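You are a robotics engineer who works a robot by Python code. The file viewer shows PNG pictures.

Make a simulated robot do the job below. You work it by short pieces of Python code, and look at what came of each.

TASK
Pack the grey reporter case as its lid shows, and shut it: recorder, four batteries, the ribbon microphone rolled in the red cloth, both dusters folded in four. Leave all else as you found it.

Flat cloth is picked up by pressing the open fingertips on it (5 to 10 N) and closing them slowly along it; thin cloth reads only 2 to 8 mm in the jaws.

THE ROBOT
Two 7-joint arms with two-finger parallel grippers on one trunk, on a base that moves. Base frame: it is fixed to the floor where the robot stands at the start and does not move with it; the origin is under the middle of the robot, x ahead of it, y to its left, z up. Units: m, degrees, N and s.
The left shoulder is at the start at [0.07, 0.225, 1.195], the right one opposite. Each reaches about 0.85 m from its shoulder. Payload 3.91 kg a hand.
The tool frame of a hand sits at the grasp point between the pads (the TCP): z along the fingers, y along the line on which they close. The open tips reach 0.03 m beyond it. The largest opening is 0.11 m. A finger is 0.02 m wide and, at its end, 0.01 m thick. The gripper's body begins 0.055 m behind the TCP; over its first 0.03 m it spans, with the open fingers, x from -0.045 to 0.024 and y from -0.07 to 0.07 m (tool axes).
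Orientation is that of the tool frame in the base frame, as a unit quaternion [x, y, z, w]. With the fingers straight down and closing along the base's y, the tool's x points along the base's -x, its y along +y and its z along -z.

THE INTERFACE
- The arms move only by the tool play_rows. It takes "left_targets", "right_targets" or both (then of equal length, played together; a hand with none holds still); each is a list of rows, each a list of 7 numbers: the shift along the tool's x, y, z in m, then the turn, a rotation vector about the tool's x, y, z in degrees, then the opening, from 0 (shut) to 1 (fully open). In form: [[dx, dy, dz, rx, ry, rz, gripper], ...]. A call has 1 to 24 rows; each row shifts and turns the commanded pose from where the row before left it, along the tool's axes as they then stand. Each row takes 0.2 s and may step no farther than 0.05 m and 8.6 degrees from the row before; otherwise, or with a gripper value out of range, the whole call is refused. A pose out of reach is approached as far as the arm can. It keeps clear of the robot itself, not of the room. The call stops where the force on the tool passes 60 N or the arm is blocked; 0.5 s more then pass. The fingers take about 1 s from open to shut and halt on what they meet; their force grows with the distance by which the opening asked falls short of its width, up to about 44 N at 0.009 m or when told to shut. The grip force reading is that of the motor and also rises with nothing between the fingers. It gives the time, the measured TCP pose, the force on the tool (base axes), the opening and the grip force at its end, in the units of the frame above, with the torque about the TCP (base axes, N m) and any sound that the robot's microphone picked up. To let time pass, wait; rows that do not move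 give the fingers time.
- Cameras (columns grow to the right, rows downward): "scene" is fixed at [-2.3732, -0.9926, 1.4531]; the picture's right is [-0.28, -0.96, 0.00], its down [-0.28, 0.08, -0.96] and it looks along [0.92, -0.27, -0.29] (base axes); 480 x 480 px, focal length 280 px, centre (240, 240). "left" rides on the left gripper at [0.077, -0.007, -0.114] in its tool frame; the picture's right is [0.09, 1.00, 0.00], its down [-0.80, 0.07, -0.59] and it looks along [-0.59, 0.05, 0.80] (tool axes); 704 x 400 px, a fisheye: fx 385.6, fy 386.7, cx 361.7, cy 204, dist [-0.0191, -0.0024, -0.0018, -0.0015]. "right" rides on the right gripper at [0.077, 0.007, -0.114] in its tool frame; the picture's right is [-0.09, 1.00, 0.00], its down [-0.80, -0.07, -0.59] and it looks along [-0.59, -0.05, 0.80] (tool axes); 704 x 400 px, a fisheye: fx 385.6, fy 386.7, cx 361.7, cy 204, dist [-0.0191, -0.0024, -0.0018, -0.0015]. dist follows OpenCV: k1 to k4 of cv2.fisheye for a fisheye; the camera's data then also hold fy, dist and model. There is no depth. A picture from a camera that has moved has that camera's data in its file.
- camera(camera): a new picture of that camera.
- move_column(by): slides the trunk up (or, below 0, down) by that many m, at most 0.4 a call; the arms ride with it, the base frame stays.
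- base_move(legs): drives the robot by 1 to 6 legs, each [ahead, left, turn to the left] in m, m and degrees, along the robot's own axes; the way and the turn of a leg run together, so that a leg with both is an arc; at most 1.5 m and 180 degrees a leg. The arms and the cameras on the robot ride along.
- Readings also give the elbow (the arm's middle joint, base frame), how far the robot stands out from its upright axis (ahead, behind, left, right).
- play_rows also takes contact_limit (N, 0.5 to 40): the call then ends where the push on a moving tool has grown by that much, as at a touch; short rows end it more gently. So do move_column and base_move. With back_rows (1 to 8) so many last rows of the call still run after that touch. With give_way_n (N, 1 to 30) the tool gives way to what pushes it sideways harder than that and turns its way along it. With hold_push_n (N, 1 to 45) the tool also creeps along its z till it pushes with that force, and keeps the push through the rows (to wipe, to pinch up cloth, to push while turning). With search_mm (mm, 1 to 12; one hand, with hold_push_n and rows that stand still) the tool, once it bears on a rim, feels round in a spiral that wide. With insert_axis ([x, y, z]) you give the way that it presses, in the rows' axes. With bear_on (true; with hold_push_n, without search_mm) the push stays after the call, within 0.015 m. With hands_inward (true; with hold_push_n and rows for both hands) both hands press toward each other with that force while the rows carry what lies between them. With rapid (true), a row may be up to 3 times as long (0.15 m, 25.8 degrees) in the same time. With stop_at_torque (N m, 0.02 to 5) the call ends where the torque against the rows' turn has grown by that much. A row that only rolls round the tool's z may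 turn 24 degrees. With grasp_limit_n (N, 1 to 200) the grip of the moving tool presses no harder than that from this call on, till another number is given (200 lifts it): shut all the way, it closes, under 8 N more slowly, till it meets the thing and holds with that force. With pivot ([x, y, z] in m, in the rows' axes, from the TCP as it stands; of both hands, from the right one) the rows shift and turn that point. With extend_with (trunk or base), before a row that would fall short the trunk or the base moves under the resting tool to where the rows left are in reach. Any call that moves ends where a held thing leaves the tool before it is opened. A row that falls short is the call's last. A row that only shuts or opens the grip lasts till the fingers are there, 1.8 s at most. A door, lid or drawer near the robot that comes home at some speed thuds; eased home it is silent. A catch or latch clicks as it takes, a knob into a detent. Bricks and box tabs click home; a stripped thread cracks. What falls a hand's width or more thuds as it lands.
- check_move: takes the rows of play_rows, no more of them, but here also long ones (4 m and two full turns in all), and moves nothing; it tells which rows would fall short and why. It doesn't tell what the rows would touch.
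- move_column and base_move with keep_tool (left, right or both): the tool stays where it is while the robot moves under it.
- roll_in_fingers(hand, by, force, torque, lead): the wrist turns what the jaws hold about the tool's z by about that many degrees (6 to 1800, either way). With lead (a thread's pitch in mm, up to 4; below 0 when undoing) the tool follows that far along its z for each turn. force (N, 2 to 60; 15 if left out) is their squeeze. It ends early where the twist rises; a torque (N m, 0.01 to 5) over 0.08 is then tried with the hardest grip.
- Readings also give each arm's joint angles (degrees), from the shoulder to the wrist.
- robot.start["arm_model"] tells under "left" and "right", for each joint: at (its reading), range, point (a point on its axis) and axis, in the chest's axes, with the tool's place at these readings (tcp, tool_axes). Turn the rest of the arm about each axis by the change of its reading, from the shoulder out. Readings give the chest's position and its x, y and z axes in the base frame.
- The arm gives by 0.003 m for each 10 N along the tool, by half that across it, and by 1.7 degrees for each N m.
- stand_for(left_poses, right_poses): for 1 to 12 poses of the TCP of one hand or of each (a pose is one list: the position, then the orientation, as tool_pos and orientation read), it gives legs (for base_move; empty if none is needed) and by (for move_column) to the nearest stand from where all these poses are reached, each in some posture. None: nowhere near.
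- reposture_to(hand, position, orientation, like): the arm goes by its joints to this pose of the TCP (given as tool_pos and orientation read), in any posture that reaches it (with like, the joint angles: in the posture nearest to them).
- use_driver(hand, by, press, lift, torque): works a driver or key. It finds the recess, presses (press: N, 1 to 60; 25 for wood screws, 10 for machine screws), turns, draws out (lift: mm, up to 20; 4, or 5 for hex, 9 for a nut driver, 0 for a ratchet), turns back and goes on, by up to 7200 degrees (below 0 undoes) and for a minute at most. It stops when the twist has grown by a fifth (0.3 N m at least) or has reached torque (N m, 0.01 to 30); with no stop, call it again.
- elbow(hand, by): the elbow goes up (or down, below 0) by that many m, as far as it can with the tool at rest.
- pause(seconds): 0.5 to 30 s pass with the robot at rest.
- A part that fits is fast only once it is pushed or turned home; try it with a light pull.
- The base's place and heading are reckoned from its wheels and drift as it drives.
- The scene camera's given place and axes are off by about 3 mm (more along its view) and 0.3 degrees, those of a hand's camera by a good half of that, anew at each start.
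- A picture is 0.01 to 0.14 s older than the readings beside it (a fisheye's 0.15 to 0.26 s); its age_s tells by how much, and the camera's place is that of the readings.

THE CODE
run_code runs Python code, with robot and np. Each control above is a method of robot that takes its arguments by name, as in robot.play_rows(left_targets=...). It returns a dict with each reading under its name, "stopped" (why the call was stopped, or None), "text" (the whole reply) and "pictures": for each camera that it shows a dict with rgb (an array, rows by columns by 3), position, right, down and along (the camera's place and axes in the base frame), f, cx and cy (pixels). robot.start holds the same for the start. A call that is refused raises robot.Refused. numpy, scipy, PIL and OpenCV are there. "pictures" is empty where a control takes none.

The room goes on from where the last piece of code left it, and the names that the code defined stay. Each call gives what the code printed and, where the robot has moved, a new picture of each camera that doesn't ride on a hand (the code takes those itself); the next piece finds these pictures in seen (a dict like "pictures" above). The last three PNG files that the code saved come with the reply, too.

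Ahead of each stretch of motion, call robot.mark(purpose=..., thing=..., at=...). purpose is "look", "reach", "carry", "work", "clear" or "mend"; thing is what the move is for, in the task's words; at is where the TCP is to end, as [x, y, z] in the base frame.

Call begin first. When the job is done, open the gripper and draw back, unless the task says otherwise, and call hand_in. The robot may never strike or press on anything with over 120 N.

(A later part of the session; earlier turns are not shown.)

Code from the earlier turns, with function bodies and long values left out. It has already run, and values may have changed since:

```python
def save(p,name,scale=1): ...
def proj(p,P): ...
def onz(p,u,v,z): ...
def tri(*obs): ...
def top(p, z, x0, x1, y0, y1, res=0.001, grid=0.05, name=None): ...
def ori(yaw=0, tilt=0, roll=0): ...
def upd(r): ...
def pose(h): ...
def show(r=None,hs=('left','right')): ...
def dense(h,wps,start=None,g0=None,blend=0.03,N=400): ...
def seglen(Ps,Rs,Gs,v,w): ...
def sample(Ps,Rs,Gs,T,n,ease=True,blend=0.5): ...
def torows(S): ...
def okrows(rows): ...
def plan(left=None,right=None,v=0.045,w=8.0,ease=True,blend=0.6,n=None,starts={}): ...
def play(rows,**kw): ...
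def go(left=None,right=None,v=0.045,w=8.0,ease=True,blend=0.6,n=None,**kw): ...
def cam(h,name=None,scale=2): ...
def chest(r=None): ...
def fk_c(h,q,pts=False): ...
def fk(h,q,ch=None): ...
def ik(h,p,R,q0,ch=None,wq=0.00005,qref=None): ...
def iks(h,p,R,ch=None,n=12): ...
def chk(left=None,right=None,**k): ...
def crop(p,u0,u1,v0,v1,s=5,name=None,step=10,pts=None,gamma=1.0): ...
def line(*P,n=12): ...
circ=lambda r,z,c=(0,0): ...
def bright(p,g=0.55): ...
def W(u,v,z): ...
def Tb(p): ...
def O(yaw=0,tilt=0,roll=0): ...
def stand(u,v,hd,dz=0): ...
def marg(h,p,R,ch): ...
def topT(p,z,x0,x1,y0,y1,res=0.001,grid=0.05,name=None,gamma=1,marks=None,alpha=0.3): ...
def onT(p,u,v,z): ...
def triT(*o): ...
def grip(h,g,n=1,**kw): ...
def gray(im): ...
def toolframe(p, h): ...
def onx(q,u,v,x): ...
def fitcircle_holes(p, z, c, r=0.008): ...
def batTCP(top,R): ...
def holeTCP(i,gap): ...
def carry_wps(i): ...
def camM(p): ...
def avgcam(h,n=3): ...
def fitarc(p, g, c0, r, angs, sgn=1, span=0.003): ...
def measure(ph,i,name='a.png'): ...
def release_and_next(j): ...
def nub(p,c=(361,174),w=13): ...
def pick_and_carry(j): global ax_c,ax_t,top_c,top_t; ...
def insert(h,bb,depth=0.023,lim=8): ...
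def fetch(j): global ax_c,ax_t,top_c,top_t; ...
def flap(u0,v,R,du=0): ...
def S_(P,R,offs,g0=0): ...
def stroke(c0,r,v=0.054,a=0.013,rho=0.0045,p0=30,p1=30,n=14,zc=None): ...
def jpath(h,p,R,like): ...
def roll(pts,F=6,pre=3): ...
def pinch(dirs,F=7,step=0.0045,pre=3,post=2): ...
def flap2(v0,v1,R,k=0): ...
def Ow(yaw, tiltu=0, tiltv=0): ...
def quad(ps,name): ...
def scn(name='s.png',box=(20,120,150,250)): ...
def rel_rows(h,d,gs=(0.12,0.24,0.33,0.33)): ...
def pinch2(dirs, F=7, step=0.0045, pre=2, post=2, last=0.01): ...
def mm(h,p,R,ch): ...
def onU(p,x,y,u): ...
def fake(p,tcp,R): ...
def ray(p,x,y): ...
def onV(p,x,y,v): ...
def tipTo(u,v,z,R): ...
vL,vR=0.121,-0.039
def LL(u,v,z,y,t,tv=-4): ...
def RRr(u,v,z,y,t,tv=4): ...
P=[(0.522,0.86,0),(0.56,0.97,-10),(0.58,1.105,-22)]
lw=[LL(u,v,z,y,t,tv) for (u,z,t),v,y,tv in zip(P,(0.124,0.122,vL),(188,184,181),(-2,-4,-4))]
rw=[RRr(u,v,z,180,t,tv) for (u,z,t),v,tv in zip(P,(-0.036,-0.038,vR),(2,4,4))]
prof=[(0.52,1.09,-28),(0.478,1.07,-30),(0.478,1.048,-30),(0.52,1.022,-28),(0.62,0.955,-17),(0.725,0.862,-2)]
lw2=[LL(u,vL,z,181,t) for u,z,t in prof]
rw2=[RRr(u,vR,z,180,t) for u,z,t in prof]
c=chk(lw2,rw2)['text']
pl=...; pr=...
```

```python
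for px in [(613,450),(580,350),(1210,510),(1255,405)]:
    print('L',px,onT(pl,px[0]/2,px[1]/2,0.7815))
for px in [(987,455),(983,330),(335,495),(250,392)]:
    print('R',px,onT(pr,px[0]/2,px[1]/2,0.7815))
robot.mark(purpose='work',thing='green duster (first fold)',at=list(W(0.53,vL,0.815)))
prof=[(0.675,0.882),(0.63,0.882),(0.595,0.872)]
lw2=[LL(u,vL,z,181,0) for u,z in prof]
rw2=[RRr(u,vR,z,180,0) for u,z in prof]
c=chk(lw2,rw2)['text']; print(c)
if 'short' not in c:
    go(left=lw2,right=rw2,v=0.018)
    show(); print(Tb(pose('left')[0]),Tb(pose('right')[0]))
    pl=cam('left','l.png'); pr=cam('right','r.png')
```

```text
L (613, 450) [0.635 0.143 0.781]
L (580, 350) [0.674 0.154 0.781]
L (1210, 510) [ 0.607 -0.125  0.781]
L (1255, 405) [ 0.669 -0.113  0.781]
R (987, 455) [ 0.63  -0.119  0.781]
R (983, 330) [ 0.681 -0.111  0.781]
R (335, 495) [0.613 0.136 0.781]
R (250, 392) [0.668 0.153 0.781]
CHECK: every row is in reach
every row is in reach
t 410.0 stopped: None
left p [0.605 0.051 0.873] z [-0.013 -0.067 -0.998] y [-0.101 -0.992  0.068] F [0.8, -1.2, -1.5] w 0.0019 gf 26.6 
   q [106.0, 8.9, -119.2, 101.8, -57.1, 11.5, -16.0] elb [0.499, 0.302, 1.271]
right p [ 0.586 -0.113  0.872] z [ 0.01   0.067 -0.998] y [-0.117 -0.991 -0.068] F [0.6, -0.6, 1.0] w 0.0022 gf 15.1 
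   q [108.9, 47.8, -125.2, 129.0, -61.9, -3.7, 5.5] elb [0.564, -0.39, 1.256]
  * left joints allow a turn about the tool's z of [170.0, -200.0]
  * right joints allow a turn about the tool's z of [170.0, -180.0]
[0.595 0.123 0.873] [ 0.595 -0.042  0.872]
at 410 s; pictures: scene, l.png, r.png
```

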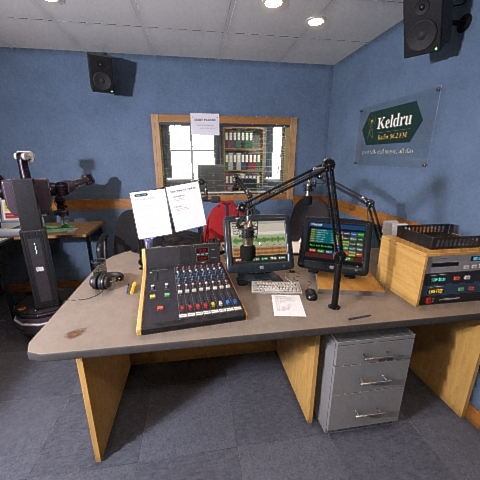

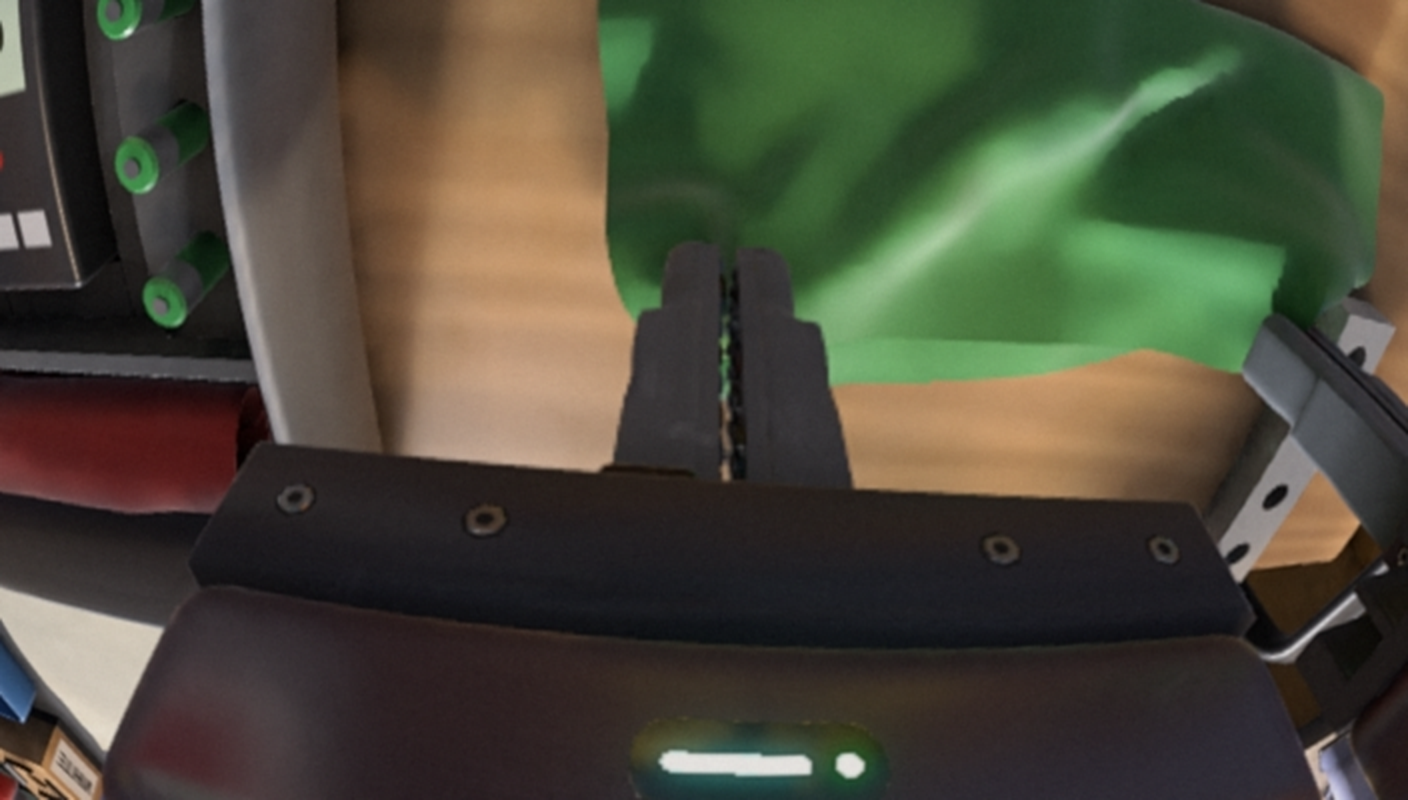

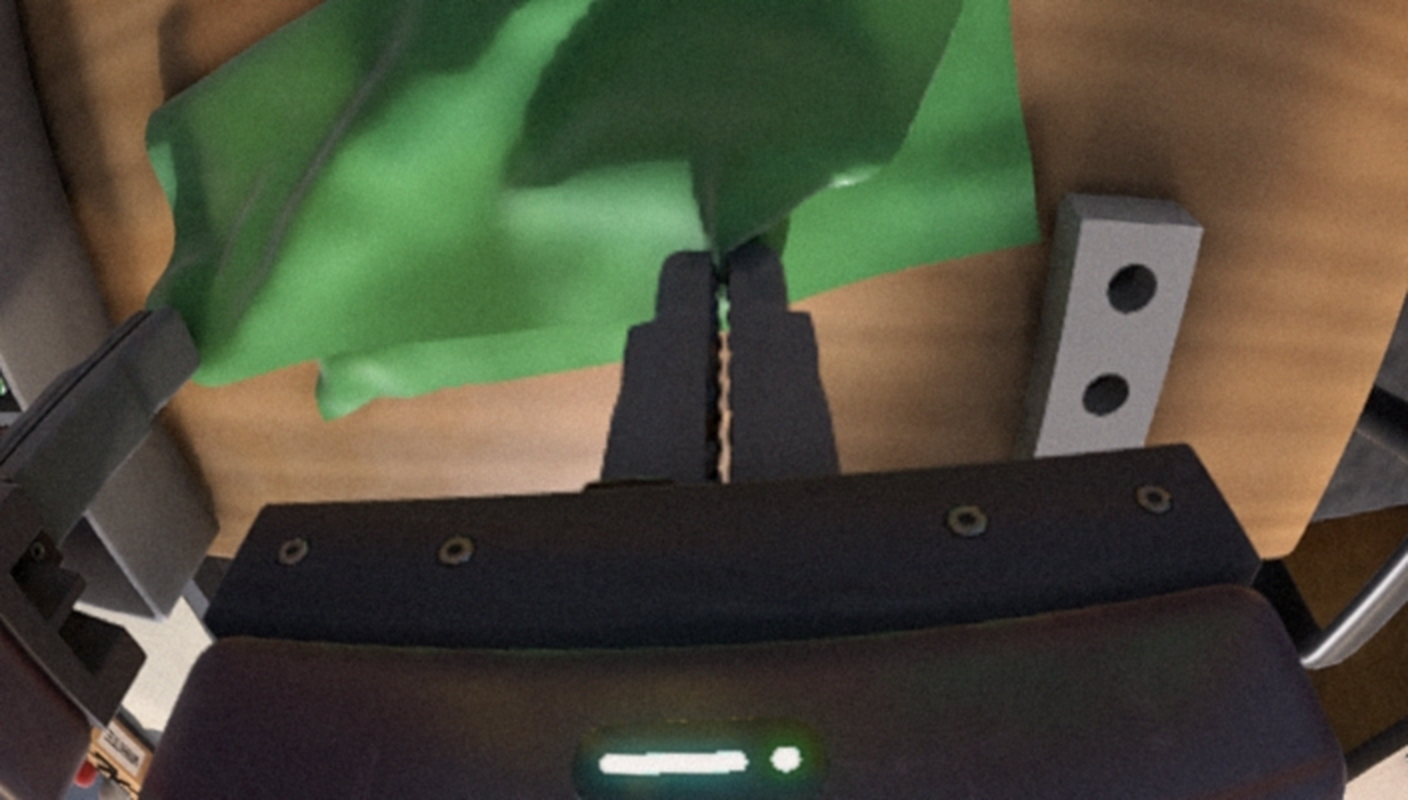

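```python
for px in [(833,383),(950,380),(1060,372),(1140,352)]:
    print('L',px,onT(pl,px[0]/2,px[1]/2,0.7815))
for px in [(1040,241),(1010,5),(915,265),(795,303),(617,362),(480,380),(380,397),(325,418),(320,365)]:
    print('R',px,onT(pr,px[0]/2,px[1]/2,0.7815))
pr=avgcam('right',4)
topT(pr,0.7815,0.46,0.70,-0.17,0.18,res=0.0003,grid=0.02,name='t.png',gamma=0.7)
s=scn()
```

```text
L (833, 383) [0.532 0.073 0.781]
L (950, 380) [0.536 0.031 0.781]
L (1060, 372) [ 0.542 -0.011  0.781]
L (1140, 352) [ 0.554 -0.043  0.781]
R (1040, 241) [ 0.578 -0.13   0.781]
R (1010, 5) [ 0.648 -0.116  0.781]
R (915, 265) [ 0.571 -0.091  0.781]
R (795, 303) [ 0.559 -0.055  0.781]
R (617, 362) [0.54  0.003 0.781]
R (480, 380) [0.535 0.053 0.781]
R (380, 397) [0.529 0.097 0.781]
R (325, 418) [0.521 0.127 0.781]
R (320, 365) [0.545 0.118 0.781]
at 410 s; pictures: t.png, s.png
```

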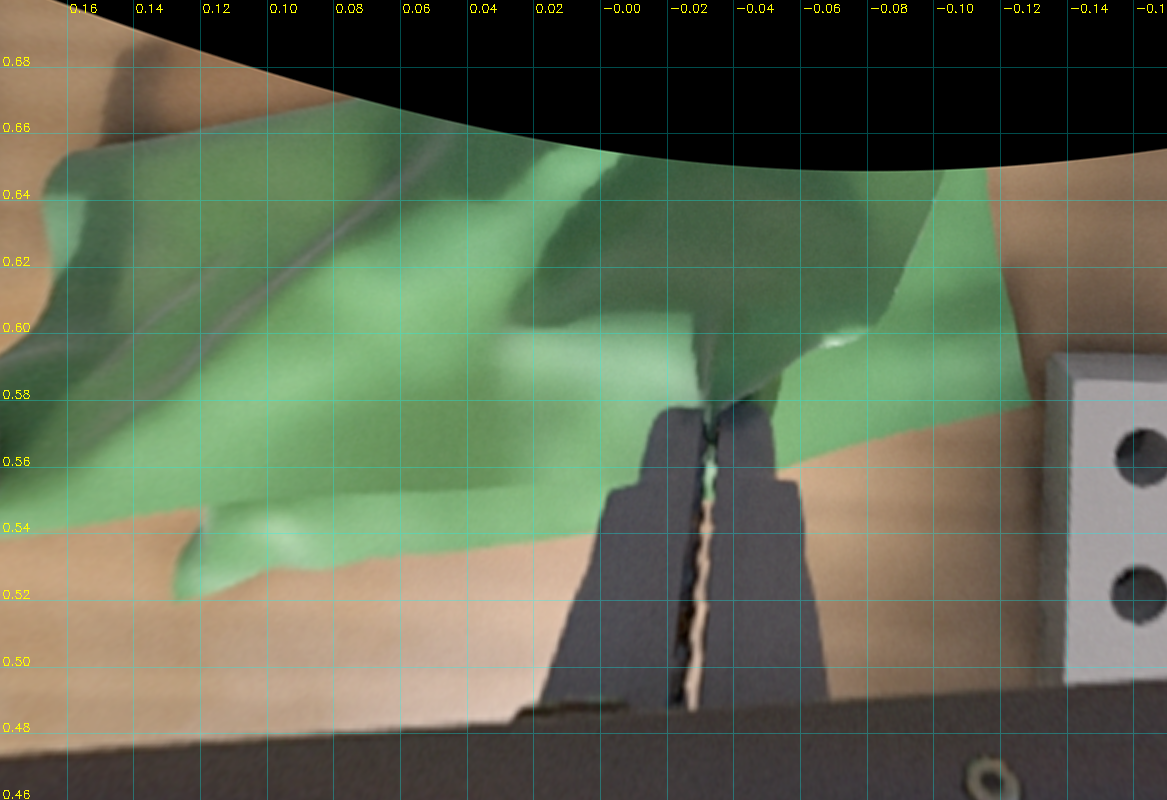

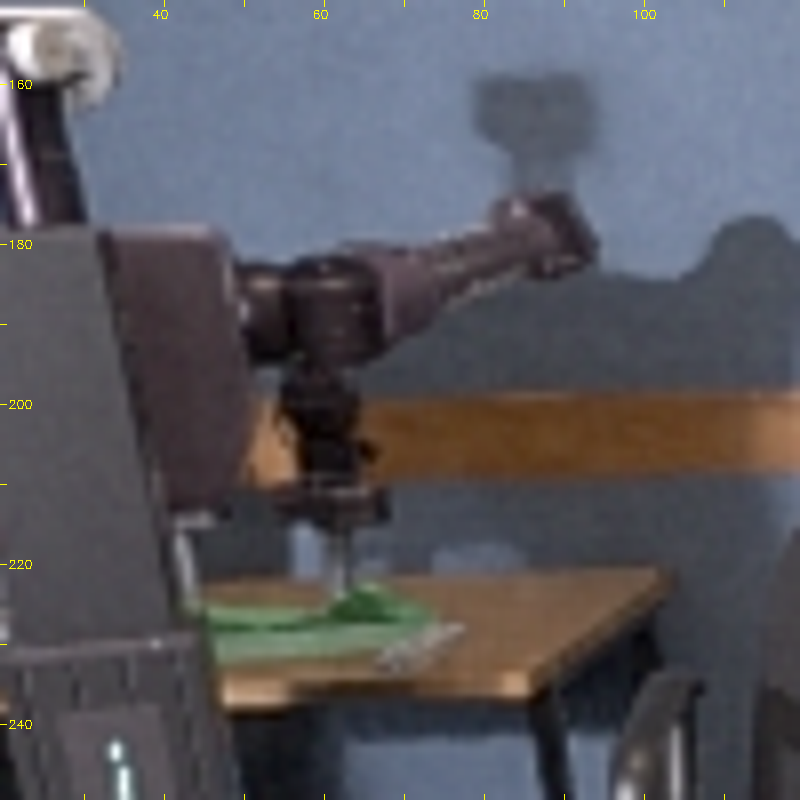

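```python
print([onT(pl,690,47,z) for z in (0.785,0.80,0.815)],[onT(pr,75,62,z) for z in (0.785,0.80)])
lw2=[LL(0.567,0.098,0.853,187,0,-3),LL(0.548,0.085,0.832,191,0,-2),LL(0.544,0.082,0.8175,192.5,0,-1)]
rw2=[RRr(0.584,-0.061,0.853,187,0,3),RRr(0.578,-0.072,0.832,191,0,2),RRr(0.578,-0.074,0.8175,192.5,0,1)]
c=chk(lw2,rw2)['text']; print(c)
if 'short' not in c:
    go(left=lw2,right=rw2,v=0.014)
    show(); print(Tb(pose('left')[0]),Tb(pose('right')[0]))
    pl=cam('left','l.png'); pr=cam('right','r.png'); s=scn()
```

```text
[array([ 0.679, -0.118,  0.785]), array([ 0.679, -0.099,  0.8  ]), array([ 0.678, -0.08 ,  0.815])] [array([0.65 , 0.157, 0.785]), array([0.652, 0.141, 0.8  ])]
CHECK: every row is in reach
every row is in reach
t 412.0 stopped: None
left p [0.55  0.017 0.817] z [ 0.001 -0.014 -1.   ] y [ 0.09  -0.996  0.014] F [0.4, 1.5, -0.3] w 0.0019 gf 26.3 
   q [97.1, 1.3, -120.2, 103.5, -58.4, 0.0, 3.2] elb [0.516, 0.266, 1.229]
right p [ 0.565 -0.143  0.818] z [-0.001  0.018 -1.   ] y [ 0.094 -0.995 -0.018] F [-0.5, 0.1, 2.5] w 0.0022 gf 15.5 
   q [95.8, 51.3, -124.3, 126.7, -62.3, -14.3, -12.4] elb [0.562, -0.404, 1.211]
  * left joints allow a turn about the tool's z of [170.0, -180.0]
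  * right joints allow a turn about the tool's z of [190.0, -160.0]
[0.544 0.083 0.817] [ 0.578 -0.074  0.818]
at 412 s; pictures: scene, l.png, r.png, s.png
```

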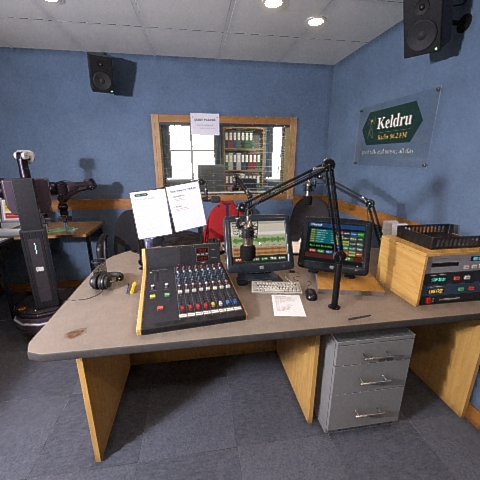

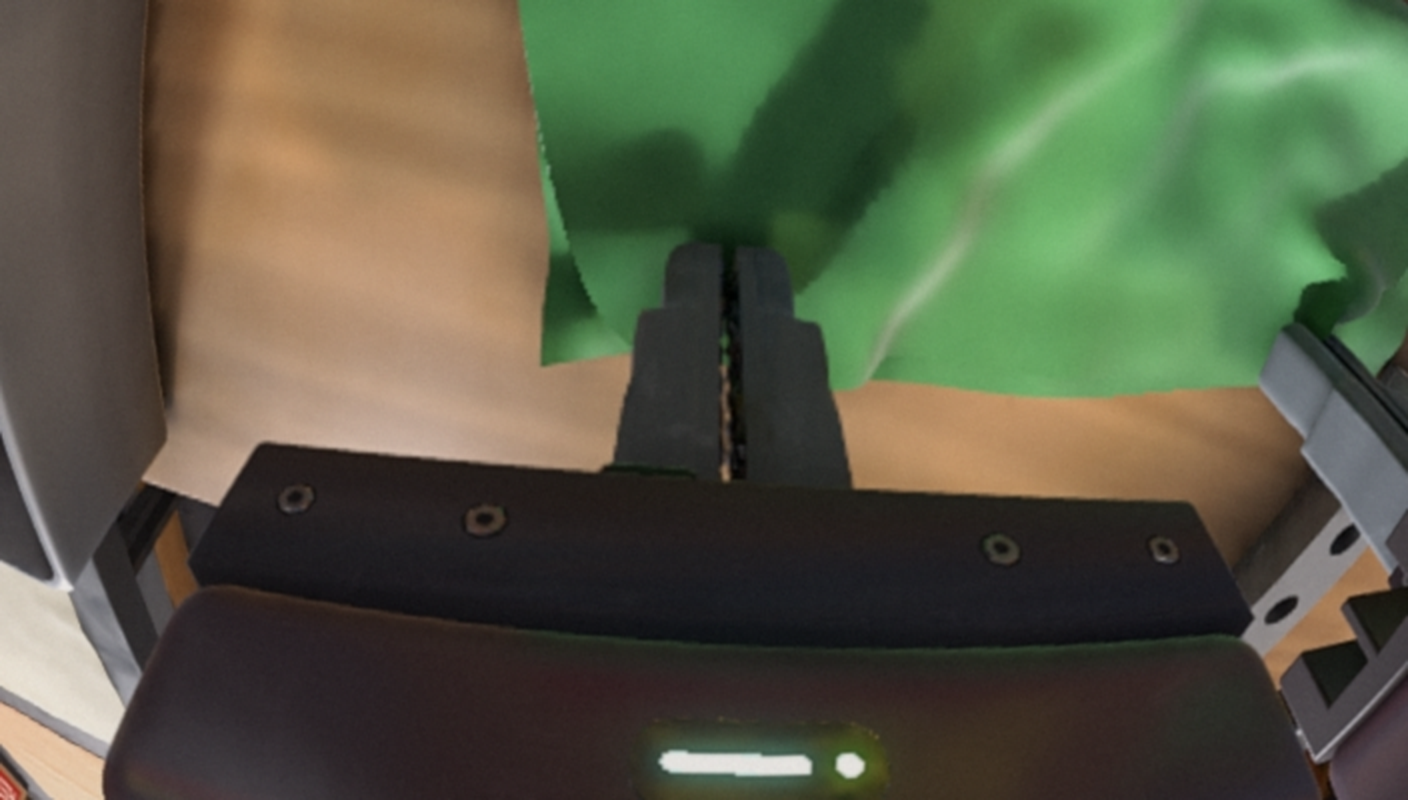

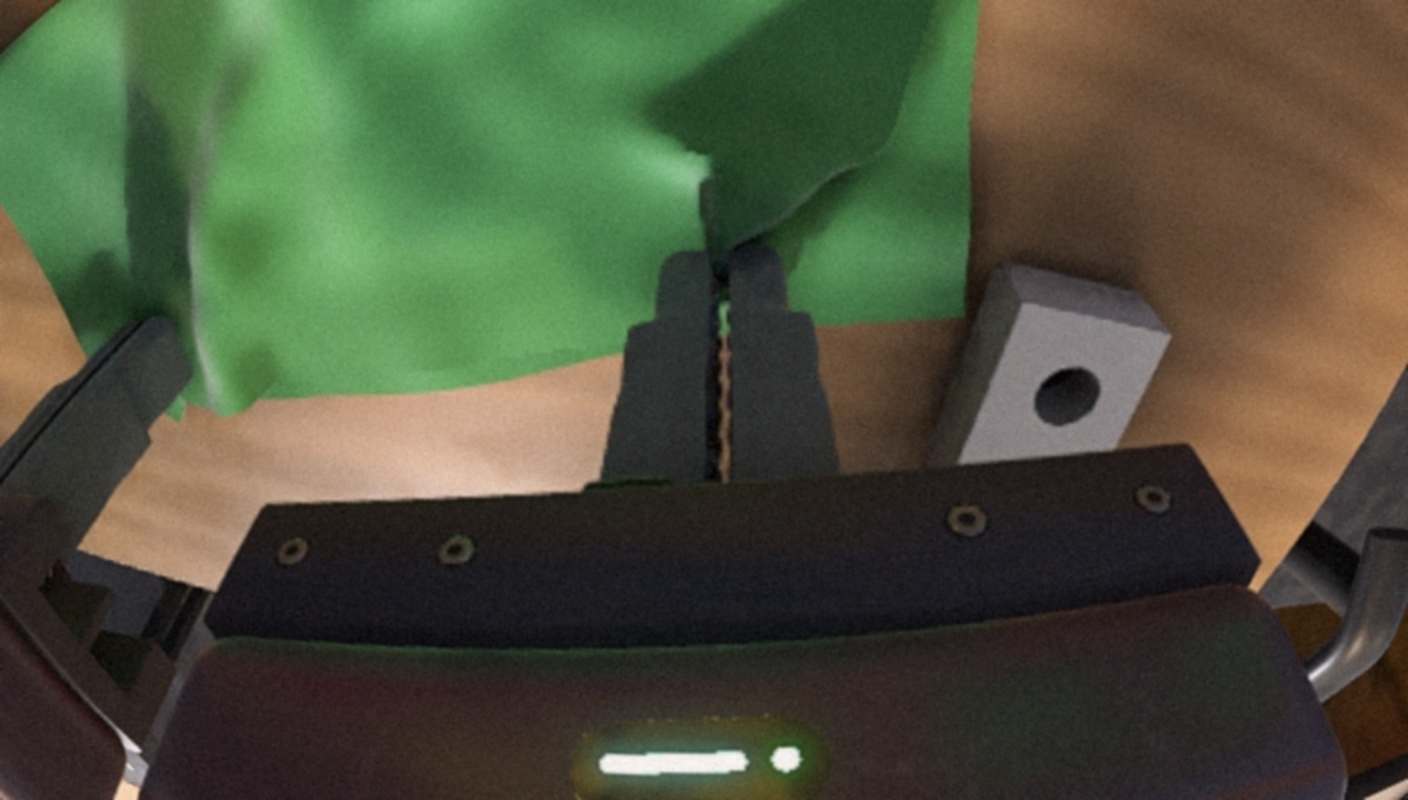

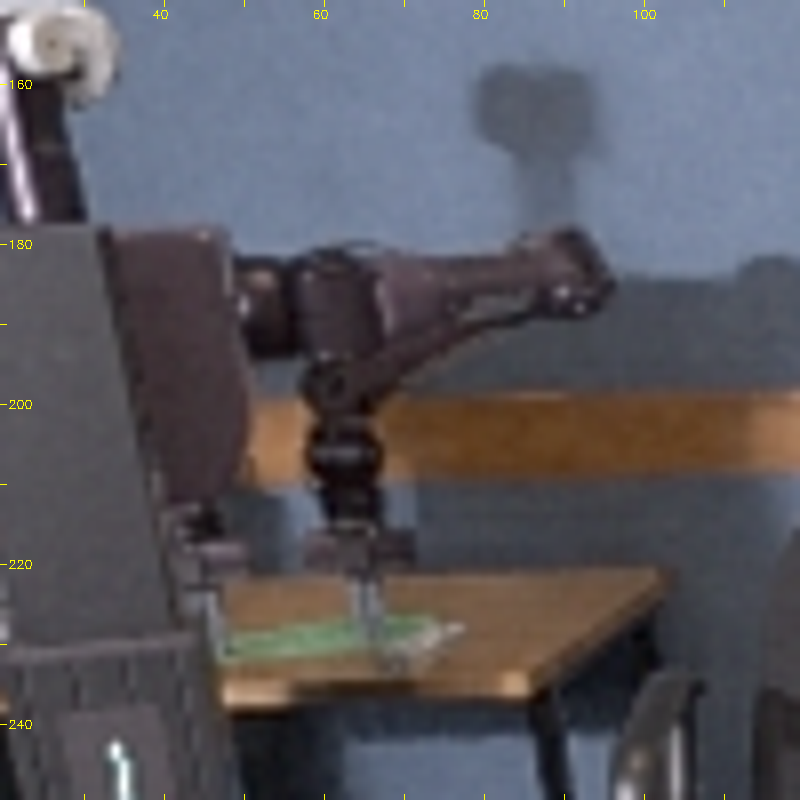

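```python
robot.mark(purpose='clear',thing='green duster (corners)',at=list(W(0.539,0.103,0.8138)))
p0L,R0L=pose('left'); p0R,R0R=pose('right')
Rq=O(192.5); e=W(0.217,-0.976,0)-W(0,0,0)
pL=W(0.5455,0.0835,0.8138)-e*0.009; pR=W(0.579,-0.074,0.8138)
ws=[0,0,0.013,0.018,0.023,0.028,0.032,0.032]; fr=[0,0,0,0.33,0.5,0.67,0.84,1.0]
wl=[0,0,0.013,0.017,0.021,0.025,0.028,0.028]
SL=[(p0L,R0L,0),(pL+np.array([0,0,0.003]),Rq,0)]+[(pL-e*0.013*f,Rq,w/0.11) for w,f in zip(wl[1:],fr[1:])]
SR=[(p0R,R0R,0),(pR+np.array([0,0,0.003]),Rq,0)]+[(pR+e*0.015*f,Rq,w/0.11) for w,f in zip(ws[1:],fr[1:])]
play({'left':torows(SL),'right':torows(SR)})
show(); print(Tb(pose('left')[0]),Tb(pose('right')[0]))
pl=cam('left','l.png'); pr=cam('right','r.png')
```

```text
t 414.5 stopped: None
left p [0.55  0.039 0.814] z [-0.002 -0.004 -1.   ] y [ 0.1   -0.995  0.004] F [1.0, 0.9, -1.3] w 0.0276 gf 0.0 
   q [98.4, 4.8, -120.6, 106.1, -58.8, 0.0, 2.4] elb [0.512, 0.283, 1.227]
right p [ 0.567 -0.158  0.813] z [ 0.002 -0.002 -1.   ] y [ 0.102 -0.995  0.002] F [0.7, 0.6, 1.4] w 0.0317 gf 0.1 
   q [97.1, 53.6, -125.1, 127.5, -63.6, -14.1, -14.3] elb [0.554, -0.413, 1.206]
  * left joints allow a turn about the tool's z of [180.0, -180.0]
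  * right joints allow a turn about the tool's z of [190.0, -160.0]
[0.541 0.105 0.814] [ 0.582 -0.088  0.813]
at 414 s; pictures: scene, l.png, r.png
```

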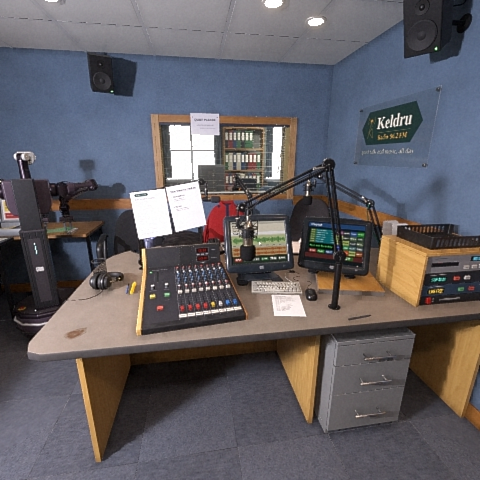

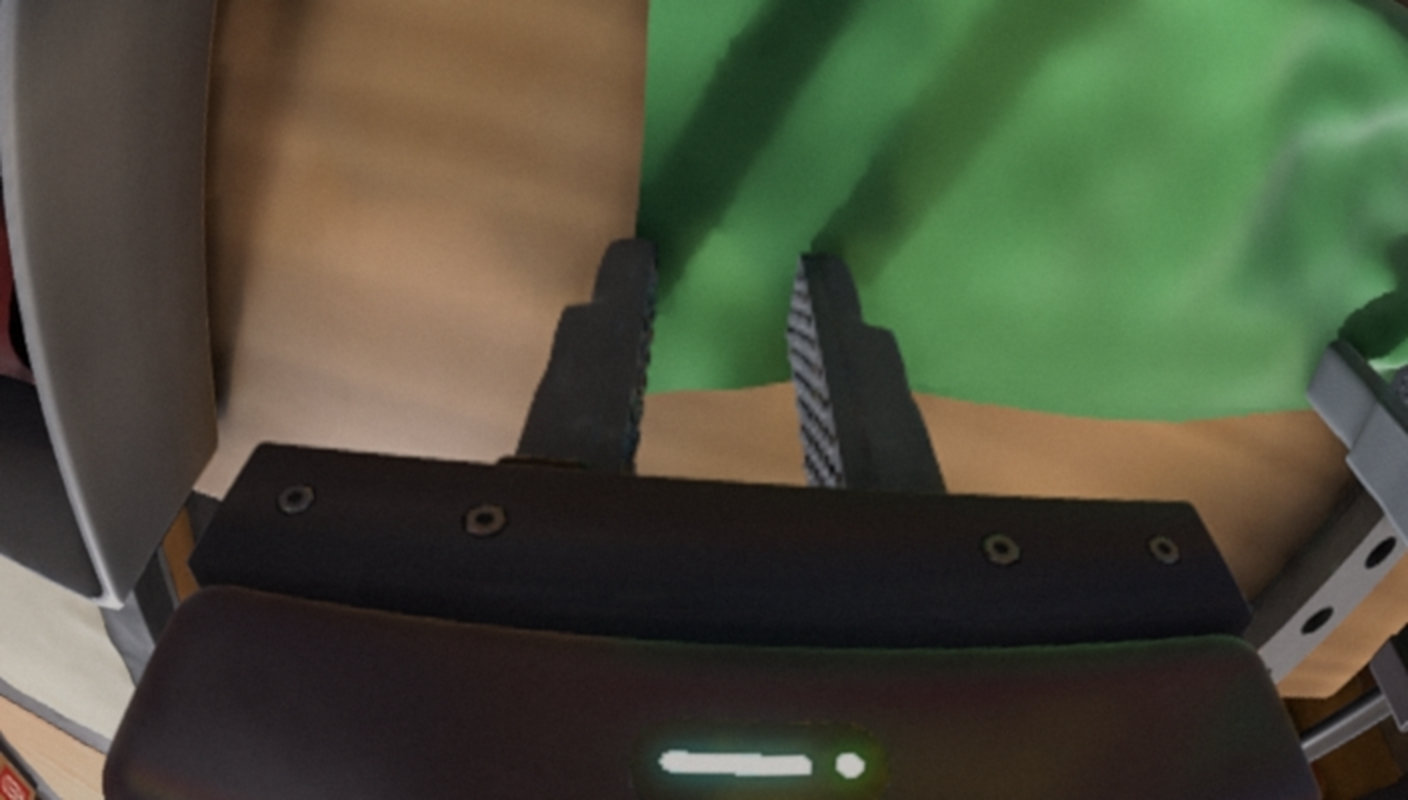

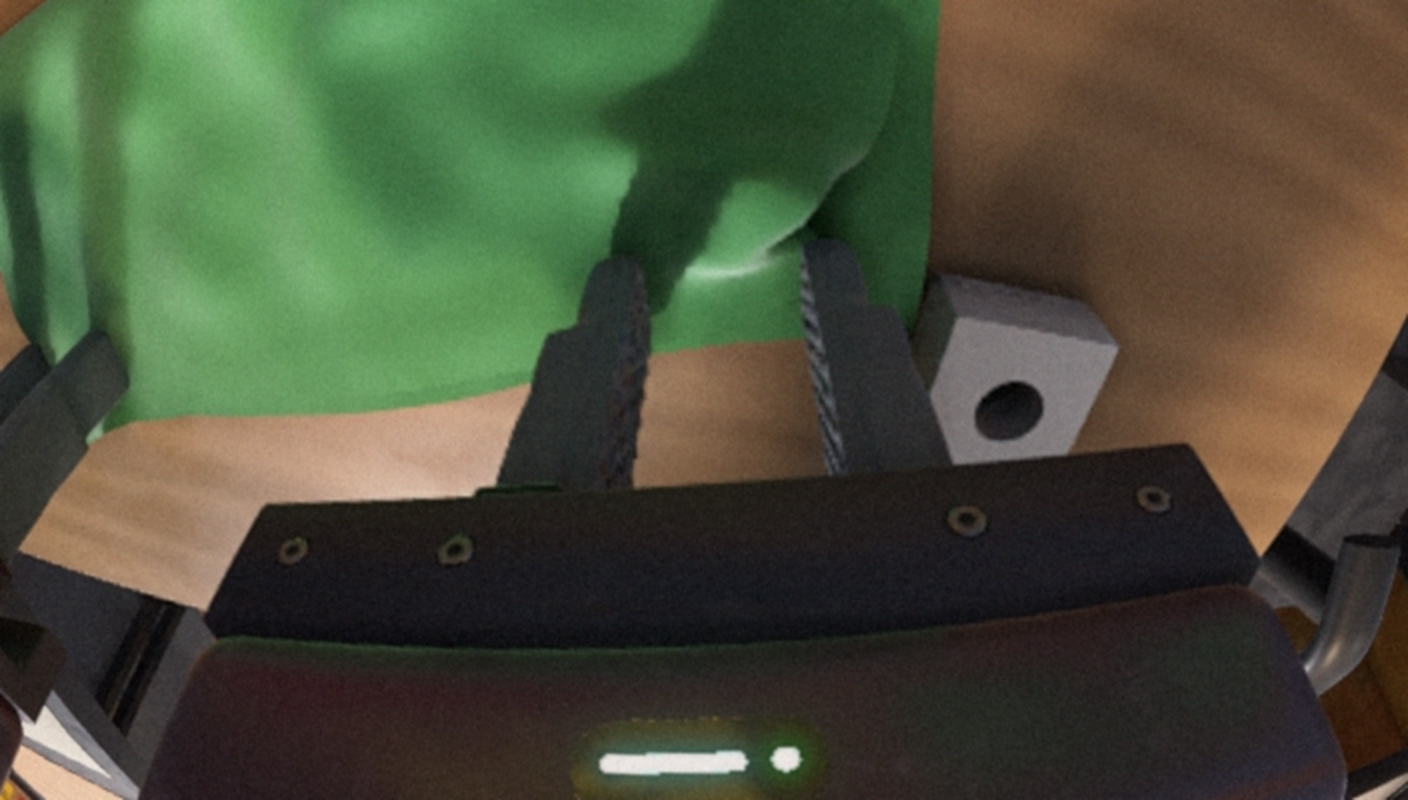

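```python
lw=[(W(0.541,0.105,0.845),Rq,0.03/0.11),(W(0.57,0.085,0.895),Rq,0.05/0.11)]
rw=[(W(0.582,-0.088,0.845),Rq,0.032/0.11),(W(0.60,-0.098,0.885),Rq,0.05/0.11)]
c=chk(lw,rw)['text']; print(c)
if 'short' not in c:
    go(left=lw,right=rw,v=0.025)
show(); print(Tb(pose('left')[0]),Tb(pose('right')[0]))
pl=cam('left','l.png'); pr=cam('right','r.png')
pr=avgcam('right',4)
topT(pr,0.785,0.52,0.68,-0.16,0.02,res=0.0002,grid=0.02,name='t.png',gamma=0.6)
```

```text
CHECK: every row is in reach
every row is in reach
t 416.0 stopped: None
left p [0.576 0.015 0.895] z [ 0.006  0.002 -1.   ] y [ 0.102 -0.995 -0.002] F [1.4, 1.2, -2.0] w 0.0497 gf 0.1 
   q [106.8, 3.3, -112.5, 104.7, -65.2, 10.3, 3.9] elb [0.505, 0.272, 1.274]
right p [ 0.584 -0.17   0.885] z [ 0.004  0.002 -1.   ] y [ 0.096 -0.995 -0.002] F [0.1, 0.6, -0.3] w 0.0504 gf 0.1 
   q [106.9, 59.9, -119.4, 131.9, -73.4, -3.8, -13.8] elb [0.529, -0.438, 1.234]
  * left joints allow a turn about the tool's z of [190.0, -170.0]
  * right joints allow a turn about the tool's z of [180.0, -160.0]
[0.57  0.085 0.895] [ 0.6   -0.099  0.885]
at 416 s; pictures: scene, l.png, r.png, t.png
```

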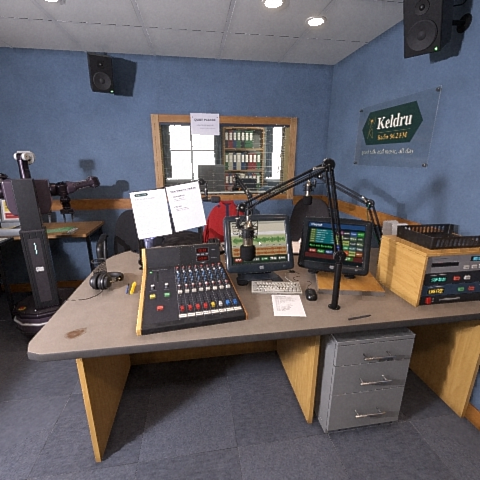

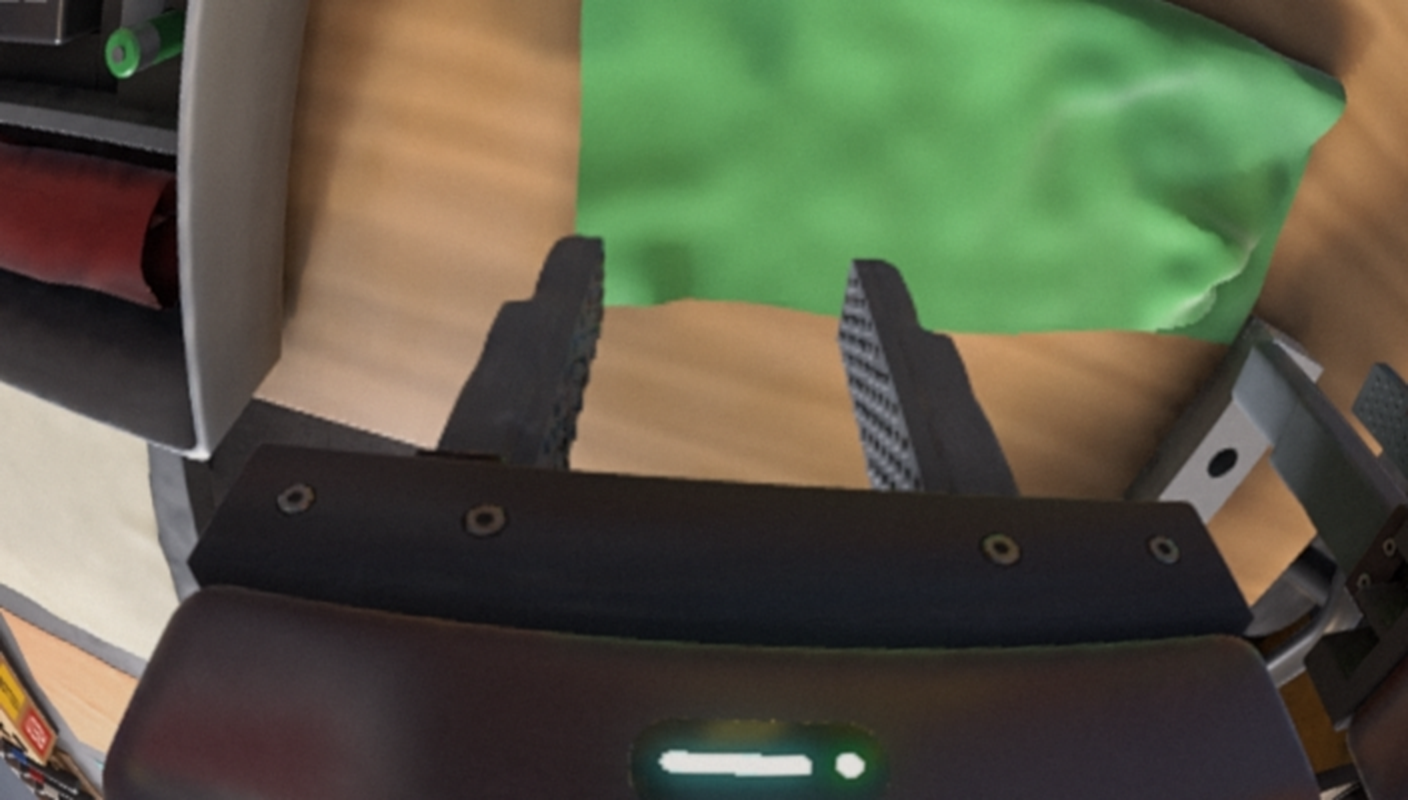

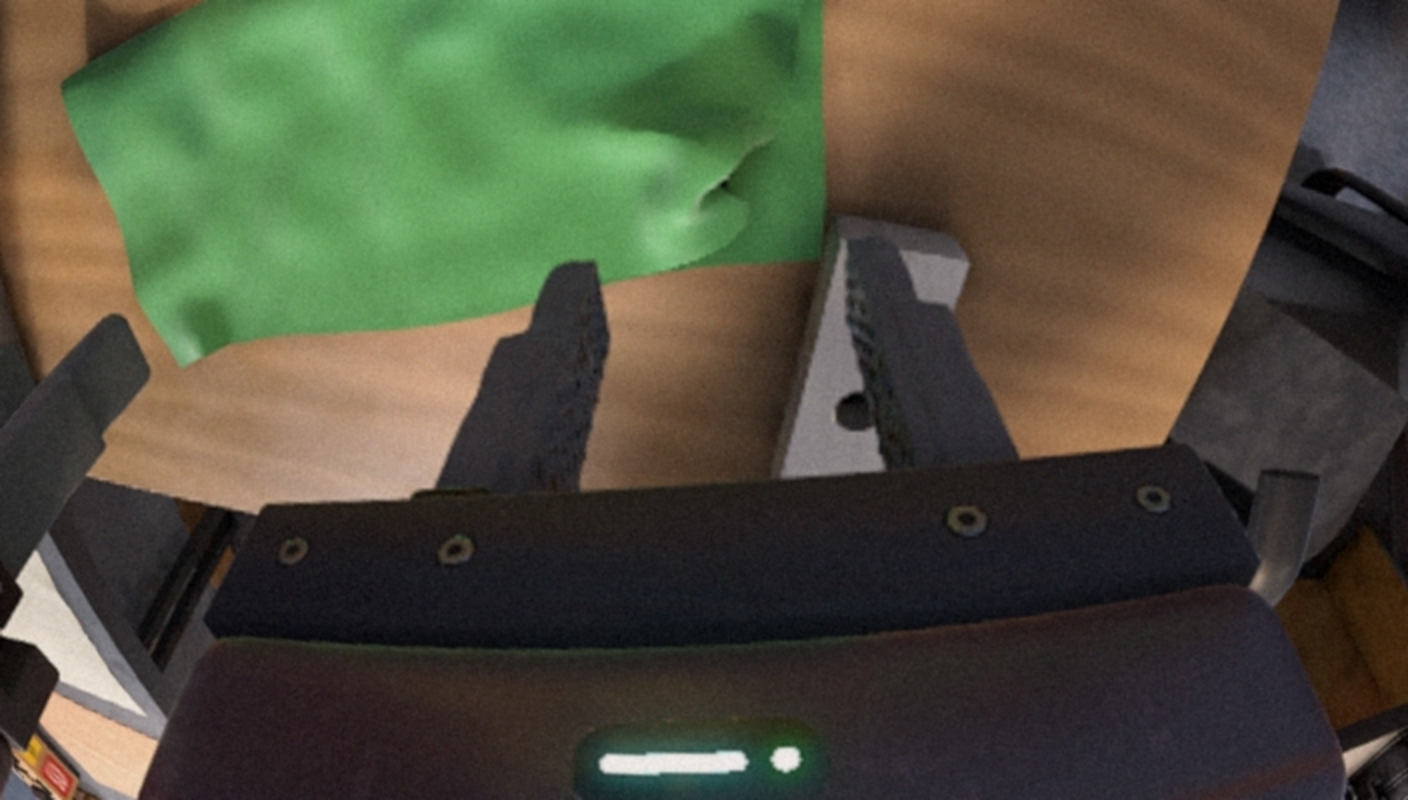

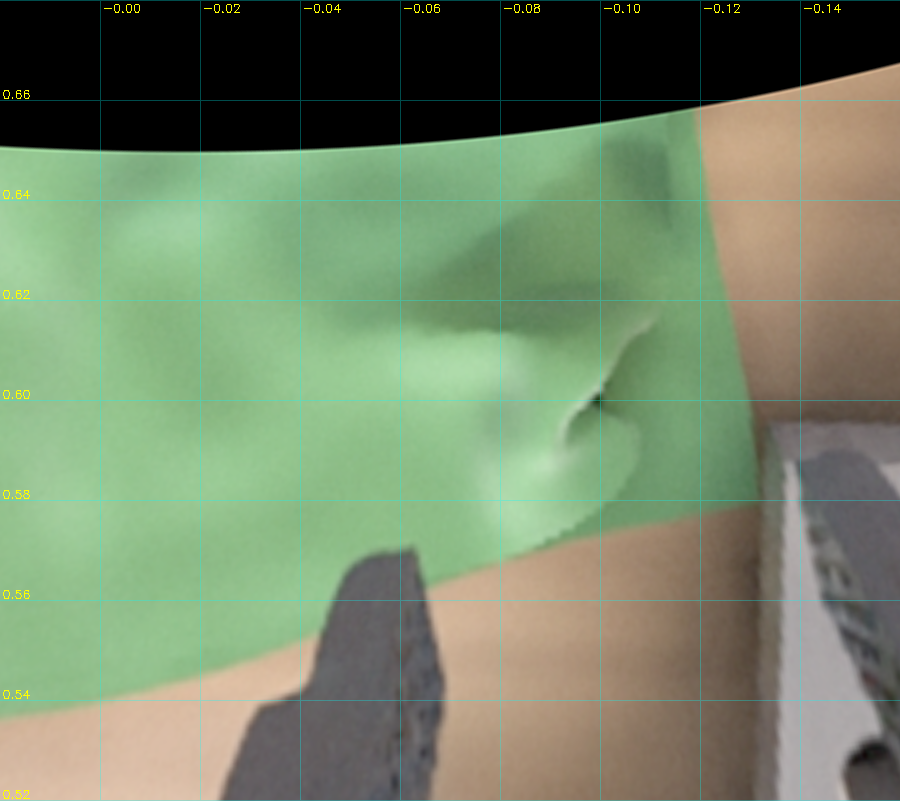

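```python
robot.mark(purpose='work',thing='green duster (smooth the corner)',at=list(W(0.584,-0.106,0.8148)))
go(right=[(W(0.606,-0.084,0.835),Rq,0.013/0.11),(W(0.605,-0.083,0.8150),Rq,0.004/0.11)],v=0.015)
go(right=[(W(0.594,-0.095,0.8146),Rq,0.004/0.11),(W(0.583,-0.105,0.8146),Rq,0.004/0.11)],v=0.008)
show(hs=['right'])
g65=0.065/0.11
robot.mark(purpose='reach',thing='green duster (middle of the half-folded strip)',at=list(W(0.605,0.012,0.812)))
lw=[(W(0.575,0.08,0.895),Rq,0.055/0.11),(W(0.61,0.02,0.90),Rq,g65)]
rw=[(W(0.584,-0.106,0.85),Rq,0.01/0.11),(W(0.67,-0.18,0.95),O(180),0.03/0.11)]
c=chk(lw,rw)['text']; print(c)
if 'short' not in c:
    go(left=lw,right=rw,v=0.025)
show(); print(Tb(pose('left')[0]),Tb(pose('right')[0]))
pl=cam('left','l.png'); pr=cam('right','r.png')
topT(pr,0.785,0.48,0.74,-0.16,0.18,res=0.0004,grid=0.02,name='t.png',gamma=0.7)
```

```text
t 419.6 stopped: None
right p [ 0.567 -0.174  0.814] z [-0.002 -0.    -1.   ] y [ 0.098 -0.995 -0.   ] F [1.2, 0.6, 3.0] w 0.0038 gf 0.1 
   q [95.0, 58.6, -122.7, 127.9, -65.4, -15.0, -17.9] elb [0.538, -0.433, 1.199]
  * right joints allow a turn about the tool's z of [190.0, -160.0]
CHECK: every row is in reach
every row is in reach
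t 422.0 stopped: None
left p [ 0.608 -0.053  0.899] z [ 0.  0. -1.] y [ 0.1   -0.995  0.   ] F [1.2, -0.7, -0.4] w 0.0658 gf 0.0 
   q [105.4, -9.8, -111.0, 88.0, -66.7, 15.7, 1.5] elb [0.514, 0.205, 1.265]
right p [ 0.643 -0.259  0.95 ] z [ 0.002 -0.002 -1.   ] y [-0.118 -0.993  0.002] F [-0.6, 0.4, -0.2] w 0.029 gf 0.0 
   q [124.9, 73.3, -124.7, 123.1, -84.1, 7.1, -23.6] elb [0.466, -0.485, 1.244]
  * left joints allow a turn about the tool's z of [110.0, -180.0]
  * right joints allow a turn about the tool's z of [190.0, -150.0]
[0.61  0.02  0.899] [ 0.67 -0.18  0.95]
at 422 s; pictures: scene, l.png, r.png, t.png
```

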